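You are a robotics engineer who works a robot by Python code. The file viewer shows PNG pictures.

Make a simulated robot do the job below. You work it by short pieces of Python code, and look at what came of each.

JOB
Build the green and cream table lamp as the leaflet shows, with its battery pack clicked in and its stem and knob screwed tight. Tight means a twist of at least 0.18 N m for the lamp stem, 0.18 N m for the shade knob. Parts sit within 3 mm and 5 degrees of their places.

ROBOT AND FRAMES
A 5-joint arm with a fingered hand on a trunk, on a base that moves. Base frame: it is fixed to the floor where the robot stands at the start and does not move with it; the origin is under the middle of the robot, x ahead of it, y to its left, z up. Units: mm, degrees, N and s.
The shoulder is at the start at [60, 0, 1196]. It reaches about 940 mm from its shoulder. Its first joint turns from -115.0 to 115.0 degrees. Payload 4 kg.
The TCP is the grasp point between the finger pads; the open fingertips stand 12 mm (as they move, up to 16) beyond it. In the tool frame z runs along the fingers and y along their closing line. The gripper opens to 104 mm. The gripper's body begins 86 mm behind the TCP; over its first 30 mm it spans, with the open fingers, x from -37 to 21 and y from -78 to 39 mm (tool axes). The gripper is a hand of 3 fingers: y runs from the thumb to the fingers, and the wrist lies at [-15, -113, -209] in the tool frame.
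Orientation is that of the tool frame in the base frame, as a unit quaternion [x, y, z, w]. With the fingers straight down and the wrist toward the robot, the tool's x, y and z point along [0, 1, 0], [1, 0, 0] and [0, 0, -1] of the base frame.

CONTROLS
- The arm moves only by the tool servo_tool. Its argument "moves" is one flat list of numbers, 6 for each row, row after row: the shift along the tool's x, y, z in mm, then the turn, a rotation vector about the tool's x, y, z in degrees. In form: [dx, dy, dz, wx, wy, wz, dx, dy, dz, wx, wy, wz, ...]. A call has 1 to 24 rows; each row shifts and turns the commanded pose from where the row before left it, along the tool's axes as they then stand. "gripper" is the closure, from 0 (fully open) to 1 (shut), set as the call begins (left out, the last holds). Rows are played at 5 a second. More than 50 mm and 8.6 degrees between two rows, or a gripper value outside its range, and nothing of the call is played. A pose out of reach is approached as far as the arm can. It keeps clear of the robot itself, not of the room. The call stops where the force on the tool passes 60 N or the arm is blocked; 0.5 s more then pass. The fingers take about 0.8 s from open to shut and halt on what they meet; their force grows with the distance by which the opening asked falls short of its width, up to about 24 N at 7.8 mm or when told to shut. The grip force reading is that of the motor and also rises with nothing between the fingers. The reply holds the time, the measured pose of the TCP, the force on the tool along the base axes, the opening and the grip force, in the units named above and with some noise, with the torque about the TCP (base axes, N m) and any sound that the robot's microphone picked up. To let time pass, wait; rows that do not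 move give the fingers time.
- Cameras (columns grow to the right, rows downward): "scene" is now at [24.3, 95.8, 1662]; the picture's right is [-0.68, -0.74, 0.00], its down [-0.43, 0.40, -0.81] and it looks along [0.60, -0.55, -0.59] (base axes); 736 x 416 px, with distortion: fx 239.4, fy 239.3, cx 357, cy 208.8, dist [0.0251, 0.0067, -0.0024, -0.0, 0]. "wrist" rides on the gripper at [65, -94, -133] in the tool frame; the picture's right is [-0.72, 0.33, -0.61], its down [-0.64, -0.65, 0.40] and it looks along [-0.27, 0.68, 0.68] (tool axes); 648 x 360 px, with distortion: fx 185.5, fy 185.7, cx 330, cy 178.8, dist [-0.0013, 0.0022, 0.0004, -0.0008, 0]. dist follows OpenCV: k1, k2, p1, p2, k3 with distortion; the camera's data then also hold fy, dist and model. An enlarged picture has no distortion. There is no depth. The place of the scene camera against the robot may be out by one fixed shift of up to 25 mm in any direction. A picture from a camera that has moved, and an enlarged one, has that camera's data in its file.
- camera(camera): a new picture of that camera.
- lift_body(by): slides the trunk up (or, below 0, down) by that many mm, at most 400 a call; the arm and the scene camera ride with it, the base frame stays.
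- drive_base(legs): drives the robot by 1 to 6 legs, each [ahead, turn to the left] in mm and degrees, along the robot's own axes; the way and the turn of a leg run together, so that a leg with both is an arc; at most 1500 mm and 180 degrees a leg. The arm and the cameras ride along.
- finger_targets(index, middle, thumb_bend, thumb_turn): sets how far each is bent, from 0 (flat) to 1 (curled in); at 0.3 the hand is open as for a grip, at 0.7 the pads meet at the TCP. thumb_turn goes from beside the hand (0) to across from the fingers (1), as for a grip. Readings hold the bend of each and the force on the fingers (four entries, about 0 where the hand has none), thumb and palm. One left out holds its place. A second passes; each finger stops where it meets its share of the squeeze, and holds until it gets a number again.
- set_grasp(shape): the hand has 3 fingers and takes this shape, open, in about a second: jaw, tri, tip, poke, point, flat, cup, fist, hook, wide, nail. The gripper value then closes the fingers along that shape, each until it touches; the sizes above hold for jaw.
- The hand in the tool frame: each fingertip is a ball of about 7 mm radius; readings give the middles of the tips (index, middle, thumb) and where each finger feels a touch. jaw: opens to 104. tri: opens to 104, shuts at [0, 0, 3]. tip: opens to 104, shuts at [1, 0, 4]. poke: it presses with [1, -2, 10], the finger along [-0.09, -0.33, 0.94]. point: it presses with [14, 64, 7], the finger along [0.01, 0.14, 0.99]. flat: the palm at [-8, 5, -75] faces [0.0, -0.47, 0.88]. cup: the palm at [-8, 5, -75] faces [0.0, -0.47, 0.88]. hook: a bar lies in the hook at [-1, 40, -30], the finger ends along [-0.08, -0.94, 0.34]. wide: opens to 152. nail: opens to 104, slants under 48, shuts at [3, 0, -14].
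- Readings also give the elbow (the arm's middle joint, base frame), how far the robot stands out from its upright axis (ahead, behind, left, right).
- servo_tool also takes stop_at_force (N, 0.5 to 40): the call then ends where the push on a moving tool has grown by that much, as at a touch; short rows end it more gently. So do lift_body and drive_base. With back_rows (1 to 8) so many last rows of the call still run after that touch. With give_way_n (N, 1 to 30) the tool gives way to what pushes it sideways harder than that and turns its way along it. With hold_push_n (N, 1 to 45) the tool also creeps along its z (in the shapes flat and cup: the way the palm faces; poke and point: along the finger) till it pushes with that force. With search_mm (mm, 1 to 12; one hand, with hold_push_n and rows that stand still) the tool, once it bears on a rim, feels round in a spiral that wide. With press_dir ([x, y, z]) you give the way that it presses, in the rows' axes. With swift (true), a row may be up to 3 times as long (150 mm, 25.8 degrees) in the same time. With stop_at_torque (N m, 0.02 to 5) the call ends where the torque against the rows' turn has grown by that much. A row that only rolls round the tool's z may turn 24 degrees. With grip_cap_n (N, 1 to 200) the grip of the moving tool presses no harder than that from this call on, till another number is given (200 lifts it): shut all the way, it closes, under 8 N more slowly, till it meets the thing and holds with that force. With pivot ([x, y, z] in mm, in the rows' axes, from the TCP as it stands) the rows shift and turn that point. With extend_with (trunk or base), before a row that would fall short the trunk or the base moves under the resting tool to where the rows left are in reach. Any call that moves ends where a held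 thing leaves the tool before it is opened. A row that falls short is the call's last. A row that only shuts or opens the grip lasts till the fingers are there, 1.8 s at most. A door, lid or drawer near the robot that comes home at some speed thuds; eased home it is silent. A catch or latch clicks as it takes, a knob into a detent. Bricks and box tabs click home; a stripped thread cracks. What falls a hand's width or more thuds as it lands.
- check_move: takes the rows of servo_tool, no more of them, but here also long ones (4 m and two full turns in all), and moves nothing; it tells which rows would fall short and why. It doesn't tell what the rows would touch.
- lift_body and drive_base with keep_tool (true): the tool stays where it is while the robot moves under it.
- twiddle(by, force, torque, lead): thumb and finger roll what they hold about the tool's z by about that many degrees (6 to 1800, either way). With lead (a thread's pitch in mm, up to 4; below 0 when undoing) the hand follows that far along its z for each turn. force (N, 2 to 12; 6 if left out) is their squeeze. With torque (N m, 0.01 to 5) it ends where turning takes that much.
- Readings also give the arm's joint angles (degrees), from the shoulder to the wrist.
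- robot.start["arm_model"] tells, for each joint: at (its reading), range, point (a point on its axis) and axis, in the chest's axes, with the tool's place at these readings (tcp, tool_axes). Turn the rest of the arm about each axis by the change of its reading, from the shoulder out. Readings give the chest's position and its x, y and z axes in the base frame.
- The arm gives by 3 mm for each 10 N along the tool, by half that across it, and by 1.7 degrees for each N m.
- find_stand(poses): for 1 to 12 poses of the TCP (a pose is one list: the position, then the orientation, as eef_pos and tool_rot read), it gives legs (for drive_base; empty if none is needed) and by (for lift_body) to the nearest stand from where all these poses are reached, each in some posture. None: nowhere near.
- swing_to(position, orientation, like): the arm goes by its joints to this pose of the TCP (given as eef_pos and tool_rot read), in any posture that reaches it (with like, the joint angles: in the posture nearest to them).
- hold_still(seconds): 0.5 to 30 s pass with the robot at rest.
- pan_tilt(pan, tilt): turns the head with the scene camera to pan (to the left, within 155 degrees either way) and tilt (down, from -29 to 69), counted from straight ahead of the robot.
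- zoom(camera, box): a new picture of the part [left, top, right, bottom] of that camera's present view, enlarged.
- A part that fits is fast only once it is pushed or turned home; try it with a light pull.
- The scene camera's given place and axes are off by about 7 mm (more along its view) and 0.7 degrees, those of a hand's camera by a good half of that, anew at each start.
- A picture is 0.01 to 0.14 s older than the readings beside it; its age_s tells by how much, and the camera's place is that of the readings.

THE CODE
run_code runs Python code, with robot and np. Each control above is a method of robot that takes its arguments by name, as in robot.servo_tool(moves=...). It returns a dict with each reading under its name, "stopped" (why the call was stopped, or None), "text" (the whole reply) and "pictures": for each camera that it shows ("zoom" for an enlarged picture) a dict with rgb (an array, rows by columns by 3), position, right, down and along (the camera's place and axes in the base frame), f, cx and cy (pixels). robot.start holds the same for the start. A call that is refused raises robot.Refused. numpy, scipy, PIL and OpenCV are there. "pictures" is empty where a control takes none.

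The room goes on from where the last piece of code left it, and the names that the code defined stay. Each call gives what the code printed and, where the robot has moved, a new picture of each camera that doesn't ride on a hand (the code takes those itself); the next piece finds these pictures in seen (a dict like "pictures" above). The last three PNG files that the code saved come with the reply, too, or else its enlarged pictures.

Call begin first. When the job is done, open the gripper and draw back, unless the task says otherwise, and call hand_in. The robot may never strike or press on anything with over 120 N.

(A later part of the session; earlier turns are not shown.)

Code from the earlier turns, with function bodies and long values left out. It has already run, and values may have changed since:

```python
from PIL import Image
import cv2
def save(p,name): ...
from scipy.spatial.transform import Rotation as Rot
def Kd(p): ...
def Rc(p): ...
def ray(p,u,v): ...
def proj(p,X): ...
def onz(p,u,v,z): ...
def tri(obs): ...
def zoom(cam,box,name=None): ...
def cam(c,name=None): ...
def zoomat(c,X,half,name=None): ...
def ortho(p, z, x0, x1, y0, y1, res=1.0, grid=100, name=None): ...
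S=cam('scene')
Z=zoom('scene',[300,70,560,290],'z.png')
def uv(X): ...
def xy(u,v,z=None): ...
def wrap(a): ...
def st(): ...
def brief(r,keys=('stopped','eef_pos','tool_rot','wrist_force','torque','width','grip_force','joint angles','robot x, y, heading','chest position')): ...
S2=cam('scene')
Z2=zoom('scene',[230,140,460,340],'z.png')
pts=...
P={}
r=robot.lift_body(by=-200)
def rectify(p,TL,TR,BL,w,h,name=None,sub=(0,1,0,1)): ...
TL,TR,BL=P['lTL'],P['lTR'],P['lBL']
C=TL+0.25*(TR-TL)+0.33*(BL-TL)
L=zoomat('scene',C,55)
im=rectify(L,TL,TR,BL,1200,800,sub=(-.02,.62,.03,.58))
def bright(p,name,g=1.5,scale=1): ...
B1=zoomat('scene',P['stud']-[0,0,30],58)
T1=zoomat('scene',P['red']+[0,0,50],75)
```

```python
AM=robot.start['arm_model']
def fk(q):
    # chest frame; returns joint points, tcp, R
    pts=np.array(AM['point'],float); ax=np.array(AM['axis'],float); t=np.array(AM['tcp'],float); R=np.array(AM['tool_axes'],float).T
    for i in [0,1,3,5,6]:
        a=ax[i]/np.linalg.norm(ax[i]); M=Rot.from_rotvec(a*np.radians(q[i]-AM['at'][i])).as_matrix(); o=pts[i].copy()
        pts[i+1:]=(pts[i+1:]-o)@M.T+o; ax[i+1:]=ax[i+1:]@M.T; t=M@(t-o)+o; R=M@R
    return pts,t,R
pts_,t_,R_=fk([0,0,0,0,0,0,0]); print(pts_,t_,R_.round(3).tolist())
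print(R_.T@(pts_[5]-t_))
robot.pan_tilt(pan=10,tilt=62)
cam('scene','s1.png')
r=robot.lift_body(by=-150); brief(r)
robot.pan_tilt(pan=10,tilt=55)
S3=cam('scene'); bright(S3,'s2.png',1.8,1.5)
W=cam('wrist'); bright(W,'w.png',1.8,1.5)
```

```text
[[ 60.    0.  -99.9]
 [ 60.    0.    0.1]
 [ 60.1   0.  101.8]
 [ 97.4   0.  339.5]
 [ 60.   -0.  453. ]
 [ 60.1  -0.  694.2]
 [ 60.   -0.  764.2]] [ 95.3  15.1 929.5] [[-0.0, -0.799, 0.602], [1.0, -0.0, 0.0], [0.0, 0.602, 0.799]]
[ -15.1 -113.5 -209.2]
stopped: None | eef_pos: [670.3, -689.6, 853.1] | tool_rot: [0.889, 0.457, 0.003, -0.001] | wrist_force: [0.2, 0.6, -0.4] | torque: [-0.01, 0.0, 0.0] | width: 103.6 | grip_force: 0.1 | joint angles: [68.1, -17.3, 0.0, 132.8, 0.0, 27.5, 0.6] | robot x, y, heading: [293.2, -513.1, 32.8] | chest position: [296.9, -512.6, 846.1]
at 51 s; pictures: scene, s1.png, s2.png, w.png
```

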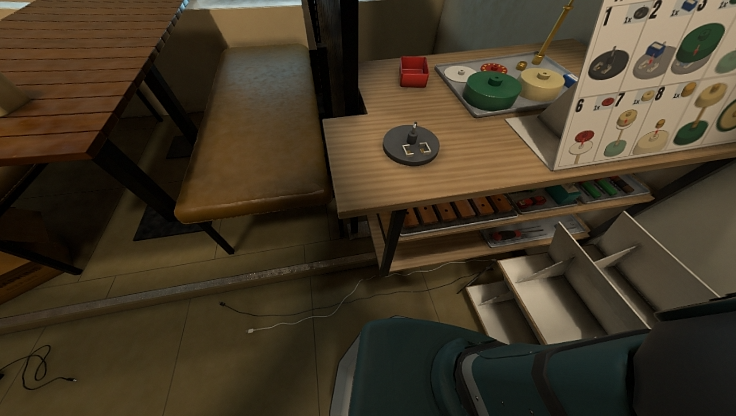

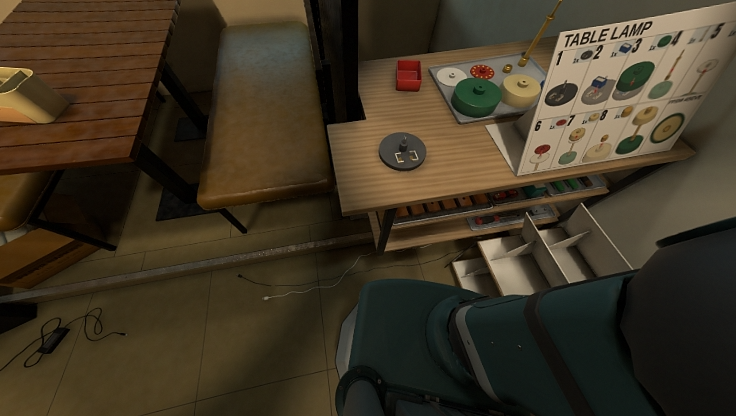

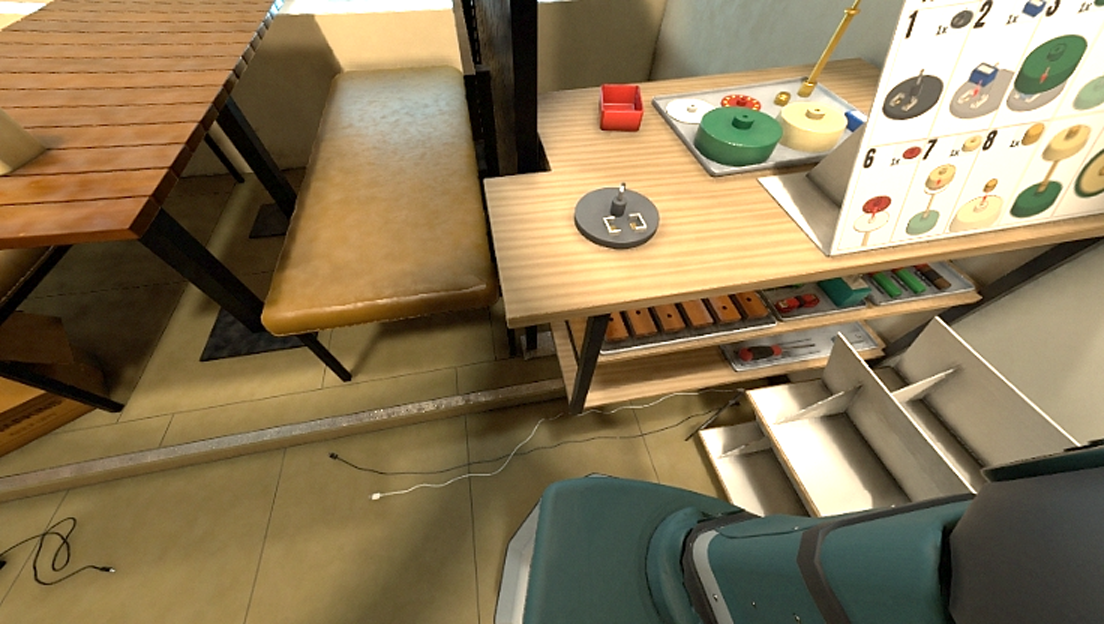

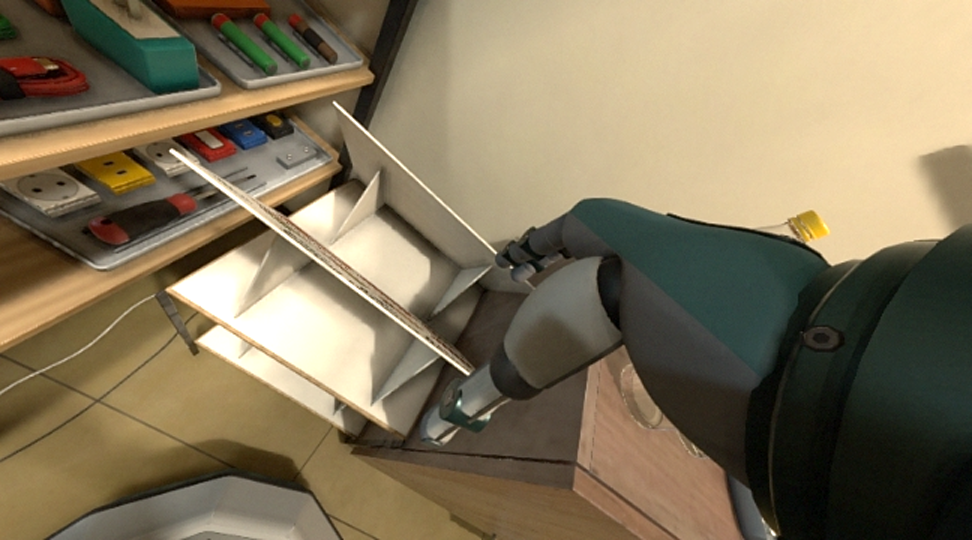

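```python
for n,(a,b) in {'leg':(577,413),'rackfoot1':(686,438),'rackfoot2':(738,402),'cableW':(376,496),'cableW2':(497,470),'cableW3':(605,410),'cableB':(468,475),'cableB2':(660,432),'rail':(400,420)}.items():
    print(n,uv(onz(S3,a/1.5,b/1.5,0)))
for n,(a,b) in {'rackfoot1':(196,353),'cabfoot':(352,448),'cableB':(100,398)}.items():
    print(n,uv(onz(W,a/1.5,b/1.5,0)))
r=robot.lift_body(by=400); r=robot.lift_body(by=200); brief(r)
robot.pan_tilt(pan=0,tilt=55)
S4=cam('scene'); 
Z4=zoomat('scene',P['green']+[30,-30,0],100); bright(Z4,'z.png',1.3,1.5)
W=cam('wrist'); bright(W,'w.png',1.5,1.5)
```

```text
leg [608.1 272.    0. ]
rackfoot1 [957.8 117.6   0. ]
rackfoot2 [1198.6  205.8    0. ]
cableW [-87.3 129.8   0. ]
cableW2 [299.  133.6   0. ]
cableW3 [711.2 264.2   0. ]
cableB [203.4 136.1   0. ]
cableB2 [877.4 153.1   0. ]
rail [-21.4 364.4   0. ]
rackfoot1 [941.4 122.    0. ]
cabfoot [ 931.5 -331.6    0. ]
cableB [805. 167.   0.]
stopped: None | eef_pos: [669.4, -688.5, 1451.5] | tool_rot: [0.889, 0.457, 0.003, -0.001] | wrist_force: [0.8, 1.2, -0.1] | torque: [0.02, 0.01, 0.02] | width: 103.6 | grip_force: 0.0 | joint angles: [68.1, -17.3, 0.0, 132.8, 0.0, 27.5, 0.5] | robot x, y, heading: [293.2, -513.1, 32.8] | chest position: [297.0, -512.2, 1445.1]
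at 60 s; pictures: scene, z.png, w.png
```

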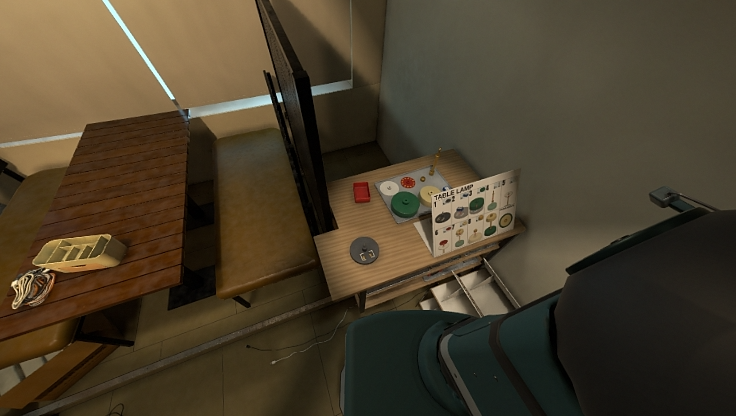

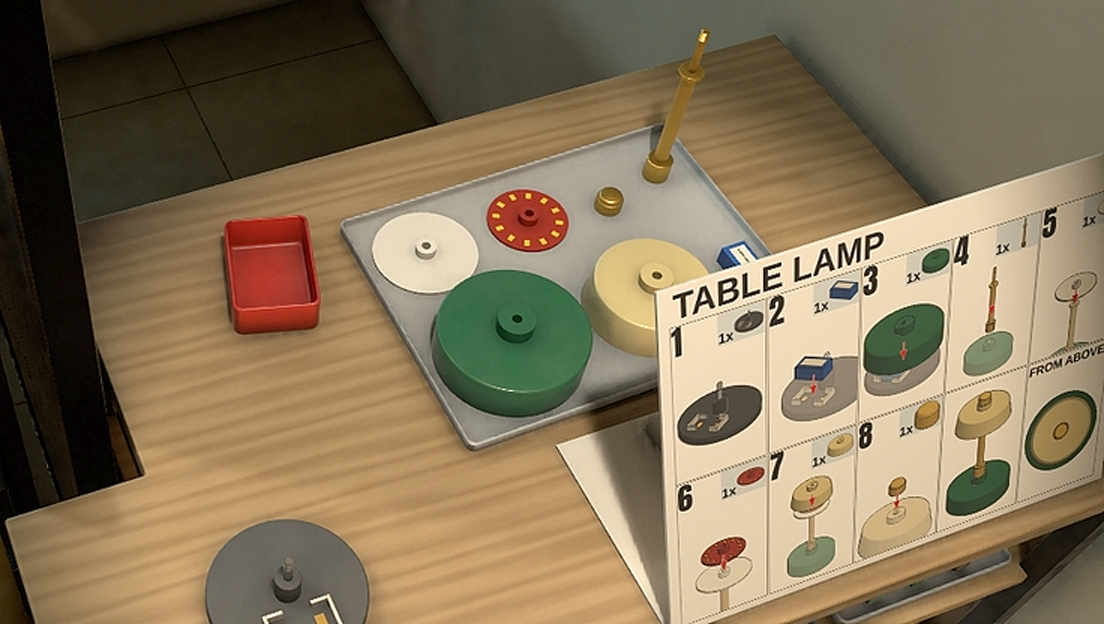

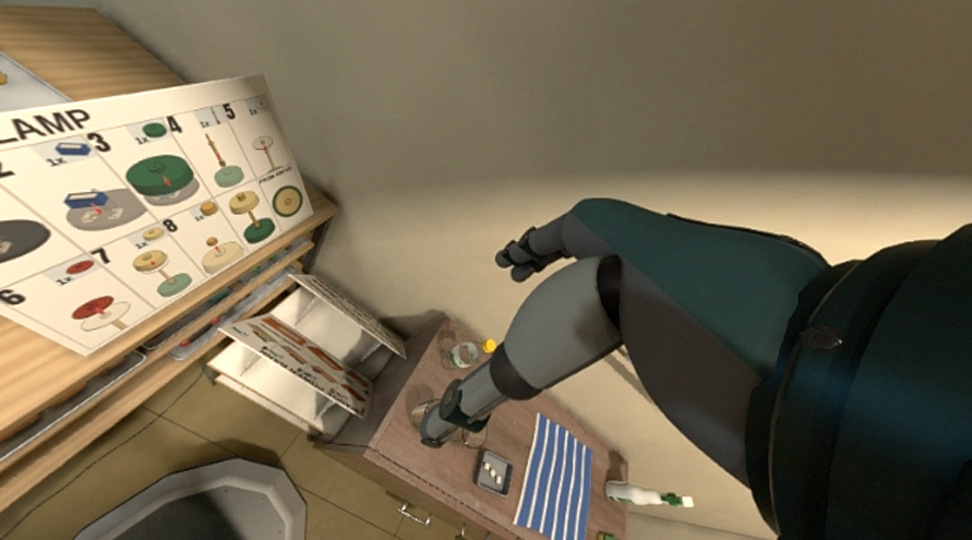

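```python
X,e=tri([(S,419,287),(S3,385,275.5)]); print('leg',uv(X),e)
X,e=tri([(S2,320,354),(S3,385,275.5)]); print('leg',uv(X),e)
k=1/1.5
obs={'white':[(Z,275,153),(Z2,304,131),(Z4,426*k,245*k),(T1,395*k,459*k)],
'green':[(Z,328,154),(Z2,344,141),(Z4,517*k,318*k),(T1,571*k,486*k)],
'red':[(Z,292,132),(Z2,342,114),(Z4,528*k,212*k),(T1,553*k,376*k)],
'cream':[(Z,347,125),(Z4,656*k,274*k),(T1,775*k,379*k)],
'knob':[(Z,310,116),(Z2,370,99),(Z4,610*k,195*k),(T1,673*k,321*k)],
'stemtop':[(Z,322,42),(Z2,383,29),(Z4,706*k,31*k),(T1,718*k,26*k)],
'collar':[(Z,317,67),(Z2,383,48),(Z4,691*k,71*k),(T1,721*k,99*k)],
'stud':[(Z,343,244),(Z2,270,245),(Z4,289*k,562*k),(B1,518*k,236*k)],
'batt':[(Z,361,114),(Z4,742*k,259*k)],
'lTL':[(Z,409,89),(Z2,382,90),(Z4,655*k,291*k),(T1,751*k,216*k)]}
for n,o in obs.items():
    X,e=tri(o); P[n]=X; print(n,uv(X),e)
def down_R(az,pitch=0,roll=0):
    R0=np.array([[0,1,0],[1,0,0],[0,0,-1.]]).T
    return Rot.from_euler('z',az,degrees=True).as_matrix()@Rot.from_euler('y',-pitch,degrees=True).as_matrix()@R0@Rot.from_rotvec(np.radians(roll)*np.array([0,.6018,.7987])).as_matrix()
for n,dz in [('batt',-5),('knob',0),('collar',0)]:
    q=Rot.from_matrix(down_R(15)).as_quat()
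    try:
        r=robot.find_stand(poses=[[*map(float,P[n]+[0,0,dz]),*map(float,q)]]); print(n,r['text'])
    except Exception as ex: print(ex)
```

```text
leg [533.  138.  398.4] [5.6, 5.6]
leg [507.   88.7 570.6] [2.3, 2.3]
white [842.4 577.5 891.6] [1.1, 3.6, 4.2, 1.0]
green [865.  442.7 930.6] [2.5, 1.1, 4.0, 3.4]
red [959.4 585.3 885.1] [1.4, 4.2, 3.1, 3.4]
cream [1015.5  450.8  922.2] [1.8, 3.8, 2.5]
knob [1040.4  569.5  897.8] [1.2, 1.1, 3.3, 1.3]
stemtop [1104.4  589.2 1072.5] [6.4, 1.4, 4.5, 3.9]
collar [1112.3  598.4 1010.8] [5.4, 1.9, 4.5, 4.5]
stud [584.7 286.  941.7] [2.9, 2.4, 4.5, 3.5]
batt [1113.8  445.8  905.4] [0.7, 0.7]
lTL [ 859.9  298.2 1145.7] [2.4, 1.2, 3.7, 2.5]
batt legs: None
by: None
knob legs: [[225.0, 0.0]]
by: -300.0
collar legs: [[225.0, 0.0], [0.0, -15.0]]
by: -200.0
at 60 s; pictures: scene
```

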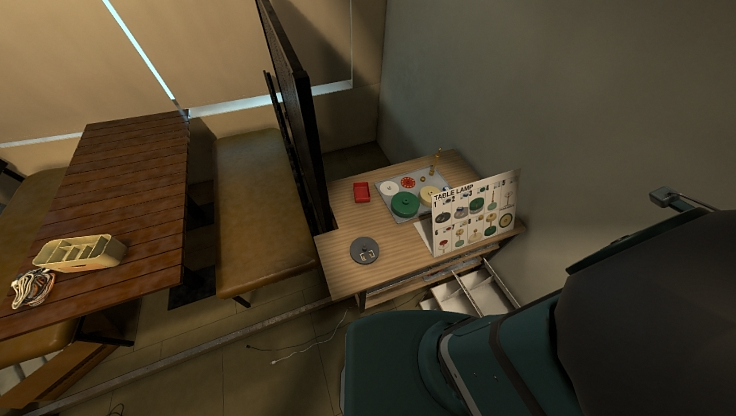

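```python
WR=np.array([-15.1,-113.5,-209.2]); AX=np.array([0,.6018,.7987])
LAST={}
def upd(r):
    if 'eef_pos' in r: LAST.clear(); LAST.update({k:v for k,v in r.items() if k!='pictures'})
    return r
def state(n=1):
    rs=[upd(robot.hold_still(seconds=0.5)) for _ in range(n)]
    p=np.mean([r['eef_pos'] for r in rs],0); R=Rot.from_quat([r['tool_rot'] for r in rs]).mean().as_matrix()
    return p,R
SH=[None]
def calc_sh(n=3):
    o=[]
    for _ in range(n):
        r=upd(robot.hold_still(seconds=0.5)); o.append(np.array(r['chest position'])+60*np.array(r['chest axes'][0]))
    SH[0]=np.mean(o,0); return SH[0]
def poseR(p,pitch=0,roll=0,sh=None):
    sh=SH[0] if sh is None else sh
    o=down_R(0,pitch,roll)@WR   # wrist offset for az 0
    d=np.array(p[:2])-sh[:2]; rr=np.linalg.norm(d)
    az=np.degrees(np.arctan2(d[1],d[0])+np.arcsin(o[1]/rr))
    return down_R(az,pitch,roll)
def decomp(p,R):
    w=p+R@WR-SH[0]; az=np.degrees(np.arctan2(w[1],w[0]))
    a=Rot.from_euler('z',-az,degrees=True).as_matrix()@(R@AX)
    pitch=np.degrees(np.arctan2(a[0],-a[2]))-np.degrees(np.arctan2(.6018,.7987))
    D=down_R(az,pitch,0).T@R
    roll=np.degrees(Rot.from_matrix(D).as_rotvec()@AX)
    return az,pitch,roll
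def rows_between(poses):
    out=[]
    for (p0,R0),(p1,R1) in zip(poses[:-1],poses[1:]):
        out.append([*(R0.T@(p1-p0)),*np.degrees(Rot.from_matrix(R0.T@R1).as_rotvec())])
    return out
def plan(p0,R0,p,pitch,roll,step=30,astep=5):
    _,pi0,ro0=decomp(p0,R0); p=np.array(p,float)
    pitch=pi0 if pitch is None else pitch; roll=ro0 if roll is None else roll
    R1=poseR(p,pitch,roll)
    ang=max(np.degrees(Rot.from_matrix(R0.T@R1).magnitude()),abs(pitch-pi0),abs(roll-ro0))
    n=int(max(1,np.ceil(np.linalg.norm(p-p0)/step),np.ceil(ang/astep)))
    while True:
        ps=[(p0,R0)]
        for i in range(1,n+1):
            s=i/n; q=p0+(p-p0)*s; ps.append((q,poseR(q,pi0+(pitch-pi0)*s,ro0+(roll-ro0)*s)))
        rows=rows_between(ps)
        if max(np.linalg.norm(r[3:]) for r in rows)<=min(8.4,astep*1.3): return rows
        n+=1
def move(p,pitch=None,roll=None,step=30,astep=5,quiet=False,**kw):
    p0,R0=state()
    rows=plan(p0,R0,p,pitch,roll,step,astep)
    for i in range(0,len(rows),24):
        r=upd(robot.servo_tool(moves=[float(x) for row in rows[i:i+24] for x in row],**kw))
        if r['stopped']: break
    if not quiet: show(r)
    return r
def show(r=None):
    r=r or LAST
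    p=np.array(r['eef_pos']); R=Rot.from_quat(r['tool_rot']).as_matrix()
    extra={k:v for k,v in r.items() if k not in robot.start and k!='pictures'}
    print(f"t={r['time']} stop={r['stopped']} xyz={p} uv={uv(p)[:2]} az/pitch/roll={np.array(decomp(p,R))} F={r['wrist_force']} T={r['torque']} w={r['width']} g={r['grip_force']} q={r['joint angles']}",extra if extra else '')
print(calc_sh(),uv(SH[0])); show()
r=move(xy(800,100,1400),0,0)
r=move(xy(760,260,1350),0,0)
print(r['text'])
robot.pan_tilt(pan=-35,tilt=35)
W=cam('wrist'); bright(W,'w.png',1.3,1.5)
```

```text
[ 347.4 -479.7 1445.2] [ 564.6 -179.  1445.2]
t=61.5 stop=None xyz=[ 670.5 -690.2 1453.1] uv=[ 949.5 -156. ] az/pitch/roll=[-35.5   0.1   0.3] F=[0.5, 0.8, -0.5] T=[-0.01, 0.02, -0.04] w=103.6 g=0.0 q=[68.1, -17.3, 0.0, 132.6, 0.0, 27.7, 0.5] {'mean force': [-0.35, 0.08, -0.03]}
t=62.5 stop=None xyz=[ 672.1 -677.3 1449.1] uv=[ 943.1 -144.7] az/pitch/roll=[-33.7   0.    0.4] F=[-0.2, -0.3, 0.3] T=[0.01, -0.04, -0.01] w=103.6 g=0.0 q=[66.5, -18.0, 0.0, 133.6, 0.0, 27.3, 0.6] {'out of reach, approached as far as the arm can': 'row 1 (row 1: joint 2 at its end (1 is at the shoulder); short by 16.0 mm and 2.0 degrees)', "joints allow a turn about the tool's z of": [0.0, 0.0]}
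t=63.5 stop=None xyz=[ 675.1 -670.1 1447.4] uv=[ 941.3 -137.1] az/pitch/roll=[-32.5  -0.1   0.2] F=[-0.4, -0.1, 0.3] T=[-0.03, 0.03, 0.0] w=103.6 g=0.1 q=[65.2, -18.0, 0.0, 134.2, 0.0, 26.8, 0.4] {'out of reach, approached as far as the arm can': 'row 1 (row 1: joint 2 at its end (1 is at the shoulder); short by 20.0 mm and 3.0 degrees)', "joints allow a turn about the tool's z of": [0.0, 0.0]}
time: 63.5
eef_pos: [675.1, -670.1, 1447.4]
tool_rot: [0.877, 0.48, 0.001, -0.002]
wrist_force: [-0.4, -0.1, 0.3]
torque: [-0.03, 0.03, 0.0]
width: 103.6
grip_force: 0.1
shape: jaw
bend: [0.3, 0.3, 0.3, 0.97]
finger forces: [0.0, 0.0, 0.0, 0.0, 0.0, 0.0]
fingertips: [[5.7, 58.1, 3.0], [-11.4, 58.9, 4.5], [0.4, -59.0, 1.6]]
joint angles: [65.2, -18.0, 0.0, 134.2, 0.0, 26.8, 0.4]
elbow: [285.5, -443.8, 1777.5]
out of reach, approached as far as the arm can: row 1 (row 1: joint 2 at its end (1 is at the shoulder); short by 20.0 mm and 3.0 degrees)
joints allow a turn about the tool's z of: [0.0, 0.0]
trunk travel left (down, up): [-959.0, 31.0]
robot x, y, heading: [293.2, -513.1, 32.8]
stands out: [286.0, 286.0, 326.0, 415.0]
chest position: [297.3, -512.2, 1445.2]
chest axes: [[0.8387, 0.5447, -0.0002], [-0.5447, 0.8387, -0.0001], [0.0001, 0.0002, 1.0]]
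head pan, tilt: [0.1, 55.0]
at 65 s; pictures: scene, w.png
```

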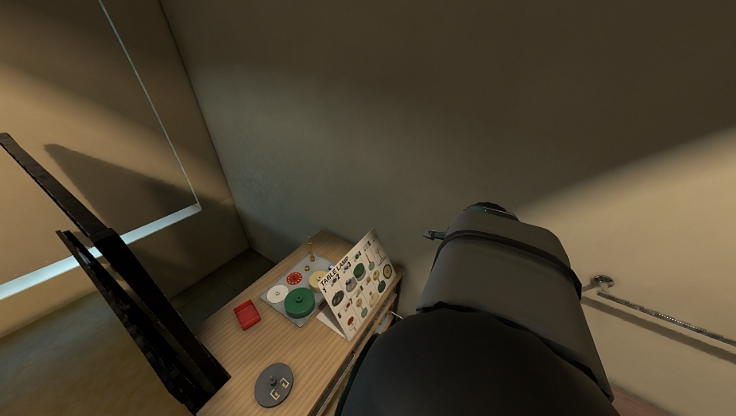

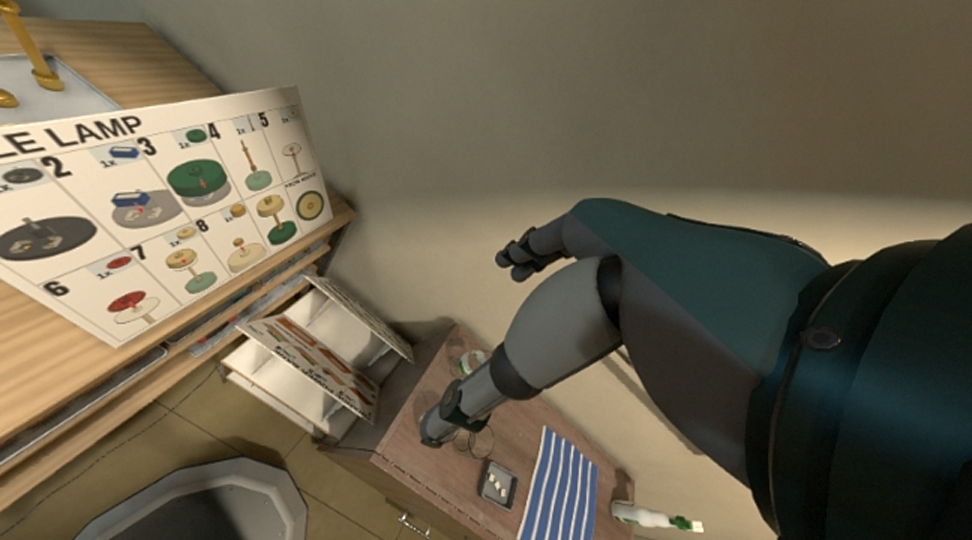

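```python
L1,L2=341.5,356.7
def ik(p,pitch=0,roll=0,sh=None):
    sh=SH[0] if sh is None else sh
    p=np.array(p,float); R=poseR(p,pitch,roll,sh); w=p+R@WR; d=w-sh; r=np.hypot(d[0],d[1]); D=np.hypot(r,d[2])
    if D>L1+L2: return None
    b=np.arccos((D*D-L1*L1-L2*L2)/(2*L1*L2)); a=np.arctan2(r,d[2])-np.arctan2(L2*np.sin(b),L1+L2*np.cos(b))
    q2=np.degrees(a)-6.29; q4=np.degrees(b)+12.3; q6=143-pitch-q2-q4
    e=sh+np.array([d[0]/r*np.sin(a),d[1]/r*np.sin(a),np.cos(a)])*L1
    return dict(q=np.array([q2,q4,q6]),e=e,w=w,R=R,D=D,ok=(-18<q2<155 and q4<147 and abs(q6)<115))
print(ik(LAST['eef_pos']))
r=move(xy(950,30,1420),0,0)
r=move(xy(880,280,1380),0,0)
robot.pan_tilt(pan=-35,tilt=30)
W=cam('wrist'); bright(W,'w.png',1.3,1.5)
```

```text
{'q': array([-18.1, 134.2,  26.8]), 'e': array([ 288.6, -442.3, 1779.5]), 'w': array([ 571.2, -622. , 1656.6]), 'R': array([[ 0.5,  0.8,  0. ],
       [ 0.8, -0.5,  0. ],
       [ 0. ,  0. , -1. ]]), 'D': np.float64(339.12317494121896), 'ok': np.False_}
t=67.2 stop=None xyz=[ 781.6 -540.  1419.1] uv=[949.5  30.8] az/pitch/roll=[-9.8 -0.3  0.1] F=[-0.5, 0.3, 0.3] T=[-0.02, -0.01, -0.01] w=103.6 g=0.1 q=[42.9, -5.2, 0.0, 127.5, 0.0, 21.1, 0.0] {"joints allow a turn about the tool's z of": [0.0, 0.0]}
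t=69.9 stop=None xyz=[ 874.8 -299.3 1380. ] uv=[881.2 279.8] az/pitch/roll=[17.3 -0.   0.2] F=[-0.1, 0.0, 1.1] T=[0.01, -0.01, 0.05] w=103.6 g=0.1 q=[15.7, 16.2, 0.0, 108.4, 0.0, 18.4, 0.2] {"joints allow a turn about the tool's z of": [0.0, 0.0]}
at 71 s; pictures: scene, w.png
```

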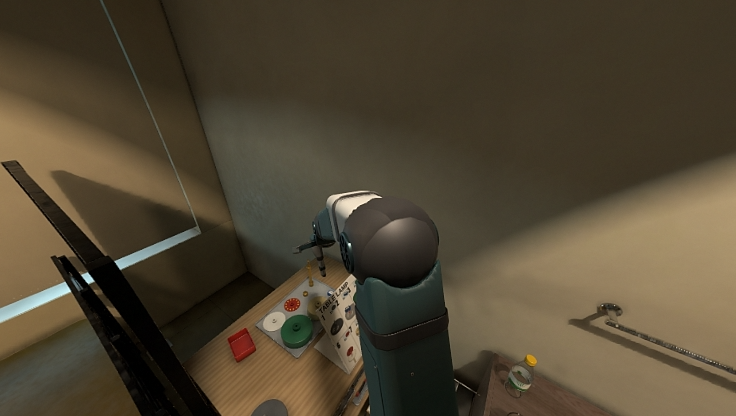

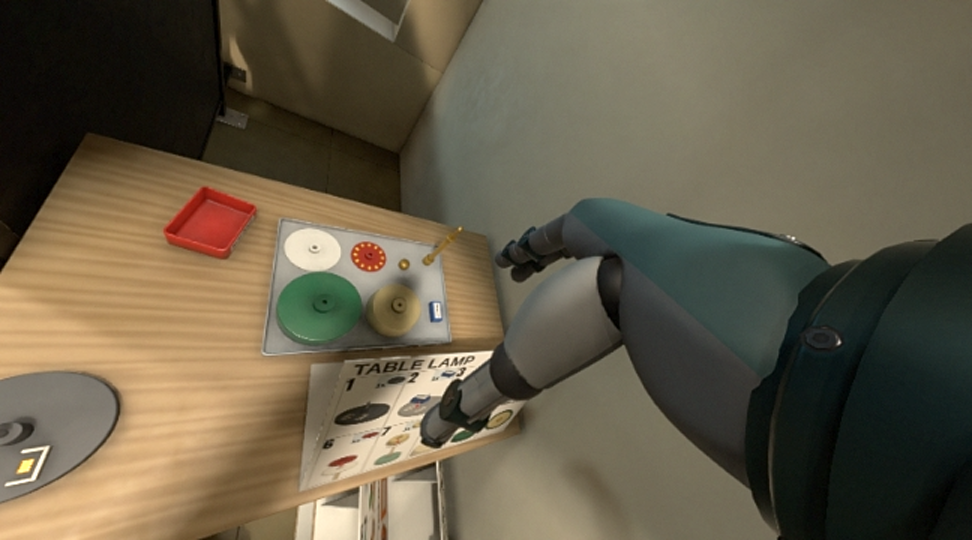

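```python
def avgpose(n=4):
    return state(n)
VIEWS=[]
FEAT={'white':P['white'],'green':P['green'],'red':P['red'],'cream':P['cream'],'knob':P['knob'],'batt':P['batt'],'stud':P['stud']-[0,0,35],'collar':P['collar']+[0,0,20]}
def zoomX(c,X,half,base=None):
    p=base or cam(c); 
    cc=(np.array(X)-p['position'])@Rc(p)
    if cc[2]<20: return None
    u,v=proj(p,X)[0]; H,W=p['rgb'].shape[:2]
    if not(8<u<W-8 and 8<v<H-8): return None
    hw=half; hh=half*H/W
    u=np.clip(u,hw,W-hw); v=np.clip(v,hh,H-hh)
    return zoom(c,[u-hw,v-hh,u+hw,v+hh])
def takeview(names=None):
    p,R=avgpose(4); b=cam('wrist'); v=dict(p=p,R=R,full=b,z={})
    for n in names or FEAT:
        z=zoomX('wrist',FEAT[n],54 if n!='stud' else 80,b)
        if z is not None: v['z'][n]=z
    VIEWS.append(v); return v
v=takeview()
b=v['full']; print(v['R'].T@(b['position']-v['p']),(v['R'].T@Rc(b)).round(4).tolist(), type(b['position']), b['f'],b['cx'],b['cy'])
def sheet(ims,name,cols=3,g=1.2,scale=1):
    ims=[i['rgb'] if isinstance(i,dict) else i for i in ims]
    h=max(i.shape[0] for i in ims); w=max(i.shape[1] for i in ims)
    rows=(len(ims)+cols-1)//cols; S_=np.zeros((rows*h,cols*w,3),np.uint8)
    for k,i in enumerate(ims): S_[(k//cols)*h:(k//cols)*h+i.shape[0],(k%cols)*w:(k%cols)*w+i.shape[1]]=i
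    bright(S_,name,g,scale)
sheet(list(v['z'].values()),'sh.png',cols=2)
print({n:(z['f'],z['cx'],z['cy'],z['rgb'].shape) for n,z in v['z'].items()})
```

```text
[  65.2  -95.9 -131.3] [[-0.7193, -0.6405, -0.2691], [0.3265, -0.6534, 0.683], [-0.6132, 0.4034, 0.6791]] <class 'numpy.ndarray'> 185.5 330.0 178.8
{'white': (1111.3, 1030.5, 258.1, (359, 648, 3)), 'green': (1111.3, 984.7, 40.2, (359, 648, 3)), 'red': (1112.8, 808.1, 231.7, (359, 648, 3)), 'cream': (1111.3, 685.4, 35.9, (359, 648, 3)), 'knob': (1111.3, 669.3, 198.7, (359, 648, 3)), 'batt': (1111.3, 544.1, 12.6, (359, 648, 3)), 'stud': (744.6, 1310.7, -260.3, (359, 648, 3)), 'collar': (1111.3, 470.5, 316.9, (359, 648, 3))}
at 73 s; pictures: scene, sh.png
```

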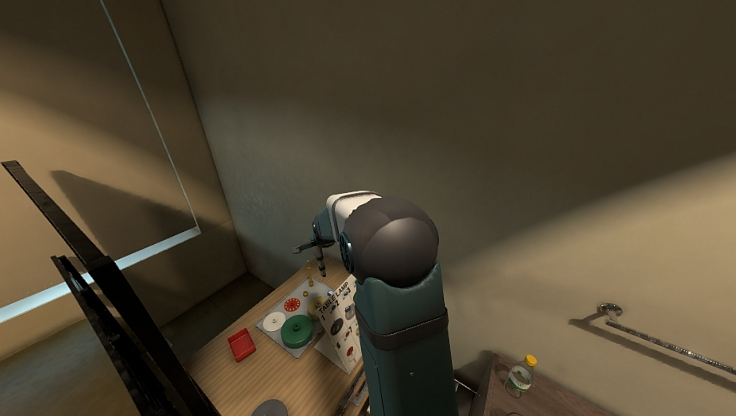

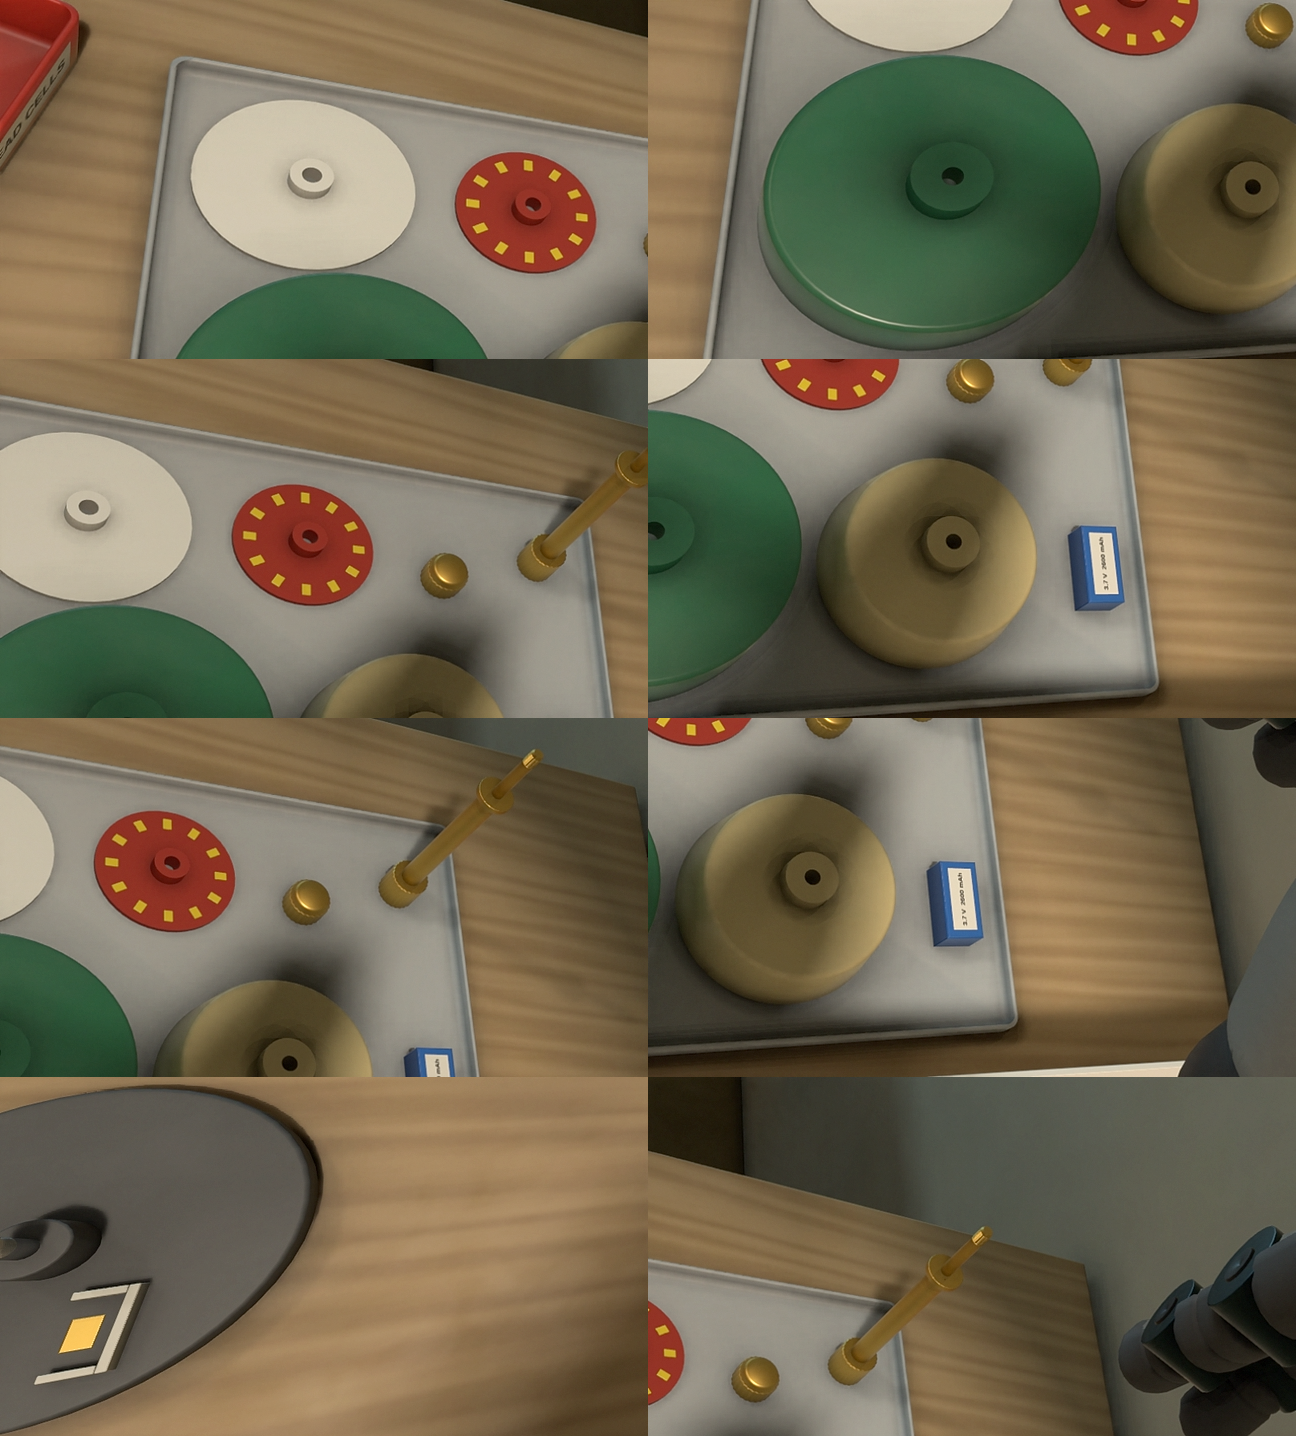

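```python
r=upd(robot.lift_body(by=-110)); calc_sh()
VP=[((950,400,1260),0,0),((800,380,1240),0,-35),((720,380,1120),0,0),((700,330,1100),-15,30),((640,240,1060),0,-30),((620,200,1040),15,0),((650,330,1020),0,0)]
for (u,v,z),pi,ro in VP:
    s=ik(xy(u,v,z),pi,ro); print(s['ok'],s['q'],uv(s['w']),uv(s['e']))
ims=[]
for (u,v,z),pi,ro in VP[:4]:
    r=move(xy(u,v,z),pi,ro)
    if r['stopped']: break
    ims.append(takeview()['full'])
sheet(ims,'sh.png',cols=2)
```

```text
True [39.  74.6 29.4] [ 897.4  298.3 1469.2] [ 702.8   19.5 1577.2]
True [26.3 98.9 17.8] [ 750.6  279.5 1450.6] [ 633.3   -8.9 1624.5]
True [ 35.3 108.3  -0.6] [ 701.1  267.1 1329.2] [ 630.4   37.  1592.5]
True [ 34.7 110.   13.3] [ 708.2  256.9 1326.9] [ 634.2   33.2 1594.7]
True [ 30.6 137.4 -25. ] [ 616.8  131.1 1270.9] [ 598.3   22.5 1610.1]
False [ 41.1 150.  -63.1] [ 604.5   36.3 1212.7] [ 610.4   67.7 1568. ]
True [ 43.7 119.  -19.6] [ 642.6  215.7 1229.2] [ 615.    76.9 1556.6]
t=78.4 stop=None xyz=[1000.6 -240.2 1259.1] uv=[947.2 402.1] az/pitch/roll=[18.9 -0.4 -0.3] F=[0.1, -0.2, 0.4] T=[0.0, 0.01, 0.01] w=103.6 g=0.1 q=[14.2, 39.1, 0.0, 74.2, 0.0, 30.1, -0.3] {"joints allow a turn about the tool's z of": [0.0, 0.0]}
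t=83.4 stop=None xyz=[ 871.  -170.4 1241.3] uv=[801.5 381.1] az/pitch/roll=[ 31.3   0.3 -35.4] F=[0.1, 0.0, -0.1] T=[0.0, -0.02, -0.02] w=103.6 g=0.0 q=[1.7, 26.3, 0.0, 98.9, 0.0, 17.5, -35.3] {"joints allow a turn about the tool's z of": [0.0, 0.0]}
t=87.9 stop=None xyz=[ 803.  -122.4 1118.1] uv=[718.3 379.3] az/pitch/roll=[36.5 -0.1  0.5] F=[-0.3, -0.3, 0.7] T=[0.02, -0.03, 0.0] w=103.6 g=0.0 q=[-3.5, 35.3, 0.0, 108.4, 0.0, -0.8, 0.5] {"joints allow a turn about the tool's z of": [0.0, 0.0]}
t=92.3 stop=None xyz=[ 760.9 -151.8 1099.1] uv=[701.9 330.6] az/pitch/roll=[ 35.  -15.   29.9] F=[-0.1, 0.6, -0.2] T=[0.0, 0.02, 0.0] w=103.6 g=0.0 q=[-2.1, 34.7, 0.0, 109.8, 0.0, 13.3, 29.9] {"joints allow a turn about the tool's z of": [0.0, 0.0]}
at 94 s; pictures: scene, sh.png
```

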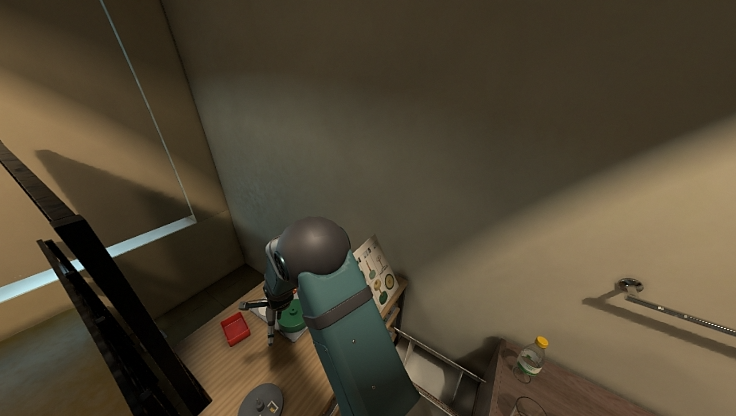

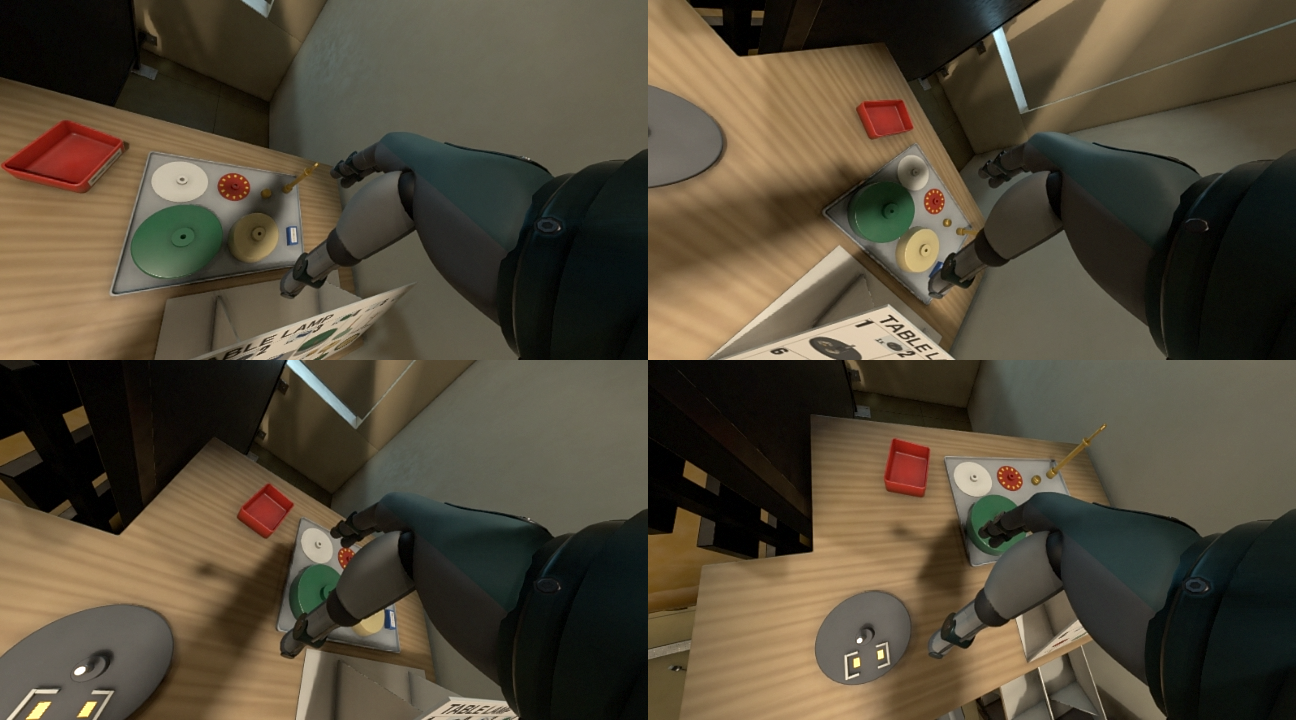

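```python
FEAT['holder']=xy(590,245,897)
ims=[]
for (u,v,z),pi,ro in [((690,300,1030),0,25),((640,290,1010),0,0),((600,250,1020),-15,-10),((600,260,1100),0,-20),((700,300,1150),10,45)]:
    s=ik(xy(u,v,z),pi,ro)
    if not s['ok']: print('skip'); continue
    r=move(xy(u,v,z),pi,ro)
    if r['stopped']: break
    ims.append(takeview()['full'])
sheet(ims,'sh.png',cols=2)
sheet([v['z']['holder'] for v in VIEWS if 'holder' in v['z']],'sh2.png',cols=2)
```

```text
t=96.1 stop=None xyz=[ 731.6 -170.8 1032.1] uv=[689.7 297.9] az/pitch/roll=[35.4 -0.3 24.9] F=[-0.8, -0.2, -0.4] T=[0.0, 0.0, 0.0] w=103.8 g=0.1 q=[-2.5, 40.5, 0.0, 125.1, 0.0, -22.4, 24.9] {"joints allow a turn about the tool's z of": [0.0, 0.0]}
t=100.4 stop=None xyz=[ 688.2 -146.2 1009.4] uv=[640.2 291.8] az/pitch/roll=[42.5  0.2 -0.4] F=[0.0, -0.4, -0.2] T=[0.0, 0.05, -0.01] w=103.8 g=0.0 q=[-9.6, 43.0, 0.0, 126.1, 0.0, -26.2, -0.3] {"joints allow a turn about the tool's z of": [0.0, 0.0]}
t=104.3 stop=None xyz=[ 631.2 -156.4 1019.6] uv=[600.4 249.7] az/pitch/roll=[ 47.5 -14.7 -10.2] F=[0.6, 0.5, -0.9] T=[-0.01, 0.04, 0.0] w=103.8 g=0.2 q=[-14.5, 38.0, 0.0, 125.4, 0.0, -5.7, -10.1] {"joints allow a turn about the tool's z of": [0.0, 0.0]}
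t=108.1 stop=None xyz=[ 637.4 -149.  1100.6] uv=[601.  259.4] az/pitch/roll=[ 48.3  -0.1 -20.3] F=[1.1, 0.7, 0.2] T=[0.02, 0.03, -0.01] w=103.8 g=0.0 q=[-15.5, 24.0, 0.0, 135.8, 0.0, -16.5, -20.0] {"joints allow a turn about the tool's z of": [0.0, 0.0]}
t=114.3 stop=None xyz=[ 740.4 -174.  1148.4] uv=[698.7 300.5] az/pitch/roll=[33.6 10.  45. ] F=[-0.6, 0.5, -0.5] T=[0.04, -0.05, -0.02] w=103.8 g=0.0 q=[-0.7, 22.9, 0.0, 135.0, 0.0, -24.9, 45.1] {"joints allow a turn about the tool's z of": [0.0, 0.0]}
at 116 s; pictures: scene, sh.png, sh2.png
```

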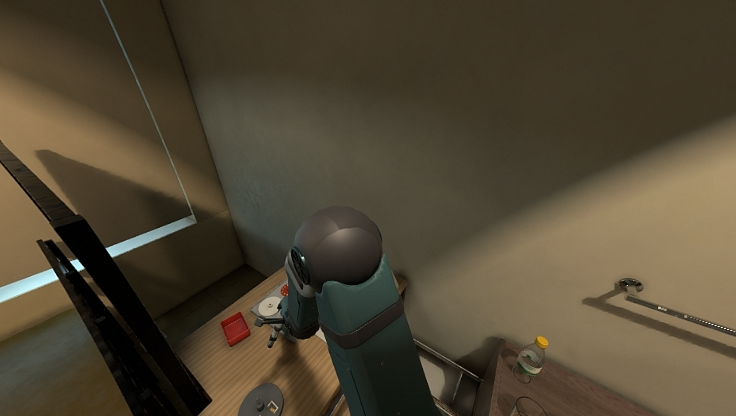

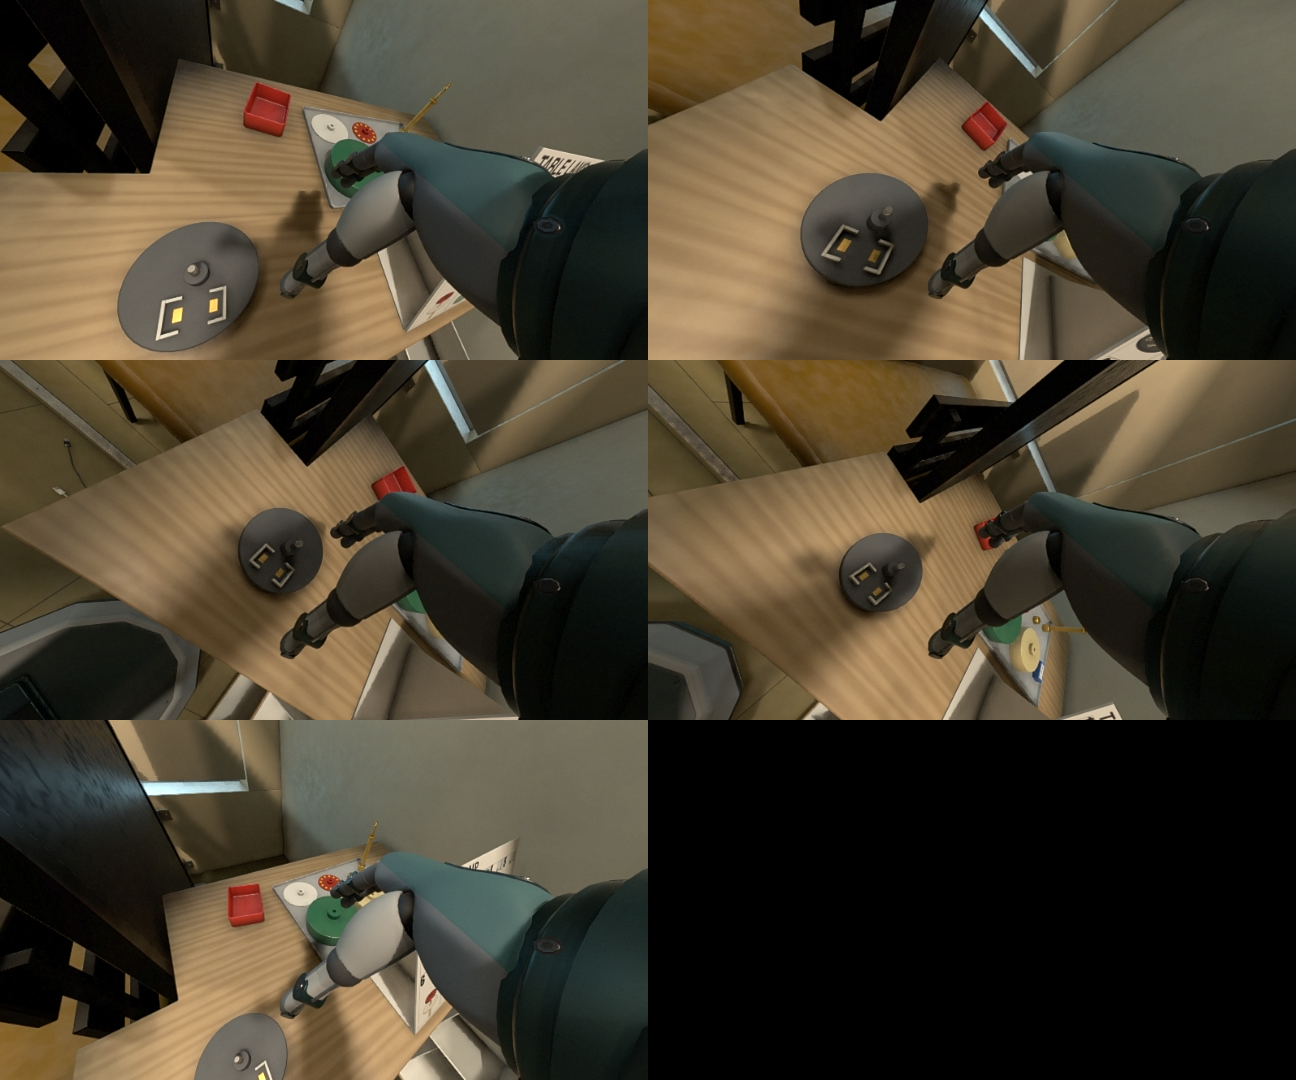

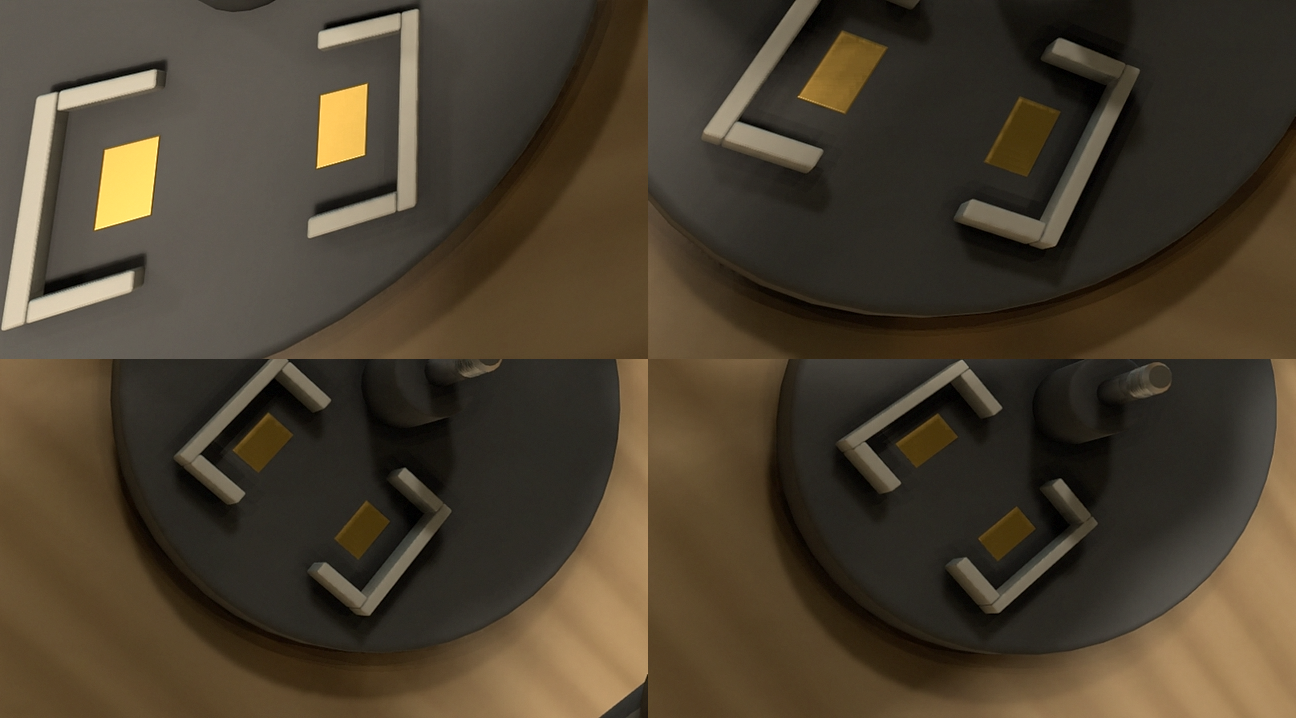

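```python
from scipy import ndimage as ndi
def blobs(mask,amin=10):
    l,n=ndi.label(mask); out=[]
    for i in range(1,n+1):
        ys,xs=np.nonzero(l==i)
        if len(xs)>=amin and xs.min()>0 and ys.min()>0 and xs.max()<mask.shape[1]-1 and ys.max()<mask.shape[0]-1: out.append((xs.mean(),ys.mean(),len(xs)))
    return out
OBS=[]; crops=[]
def crop(z,c,lab,h=45,mark=None):
    im=cv2.getRectSubPix(z['rgb'],(2*h,2*h),(float(c[0]),float(c[1]))); im=cv2.resize(im,None,fx=2,fy=2,interpolation=cv2.INTER_CUBIC)
    cv2.drawMarker(im,(2*h,2*h),(255,0,255),cv2.MARKER_CROSS,9,1); cv2.putText(im,lab,(2,12),0,0.45,(0,255,255),1); return im
for i,v in enumerate(VIEWS):
    # pads
    z=v['z'].get('stud') 
    for key in ['holder','stud']:
        z=v['z'].get(key)
        if z is None: continue
        hsv=cv2.cvtColor(z['rgb'],cv2.COLOR_RGB2HSV); m=(hsv[...,1]>135)&(hsv[...,0]>17)&(hsv[...,0]<32)&(hsv[...,2]>45)
        bl=blobs(ndi.binary_opening(m,iterations=2),150)
        for x,y,a in bl:
            X=uv(onz(z,x,y,890))
            nm='padA' if X[0]<590 else 'padB'
            if abs(X[0]-590)<35 and abs(X[1]-250)<25 and not any(o[0]==i and o[1]==nm for o in OBS): OBS.append((i,nm,z,x,y)); crops.append(crop(z,(x,y),f'{len(OBS)-1}:{i}{nm}'))
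    for nm in ['green','cream','white','red']:
        z=v['z'].get(nm)
        if z is None: continue
        c=proj(z,FEAT[nm])[0]; g=cv2.GaussianBlur(z['rgb'].astype(np.float32).sum(2),(0,0),1)
        sc=z['f']/np.linalg.norm(FEAT[nm]-z['position'])
        d=cv2.GaussianBlur(g,(0,0),2.5*sc)/cv2.GaussianBlur(g,(0,0),6*sc)
        yy,xx=np.mgrid[:g.shape[0],:g.shape[1]]; d[(xx-c[0])**2+(yy-c[1])**2>(16*sc)**2]=9
        y,x=np.unravel_index(np.argmin(d),d.shape)
        OBS.append((i,nm,z,float(x),float(y))); crops.append(crop(z,(x,y),f'{len(OBS)-1}:{i}{nm}'))
sheet(crops,'sh.png',cols=8,g=1.3)
```

```text
at 116 s; pictures: sh.png
```

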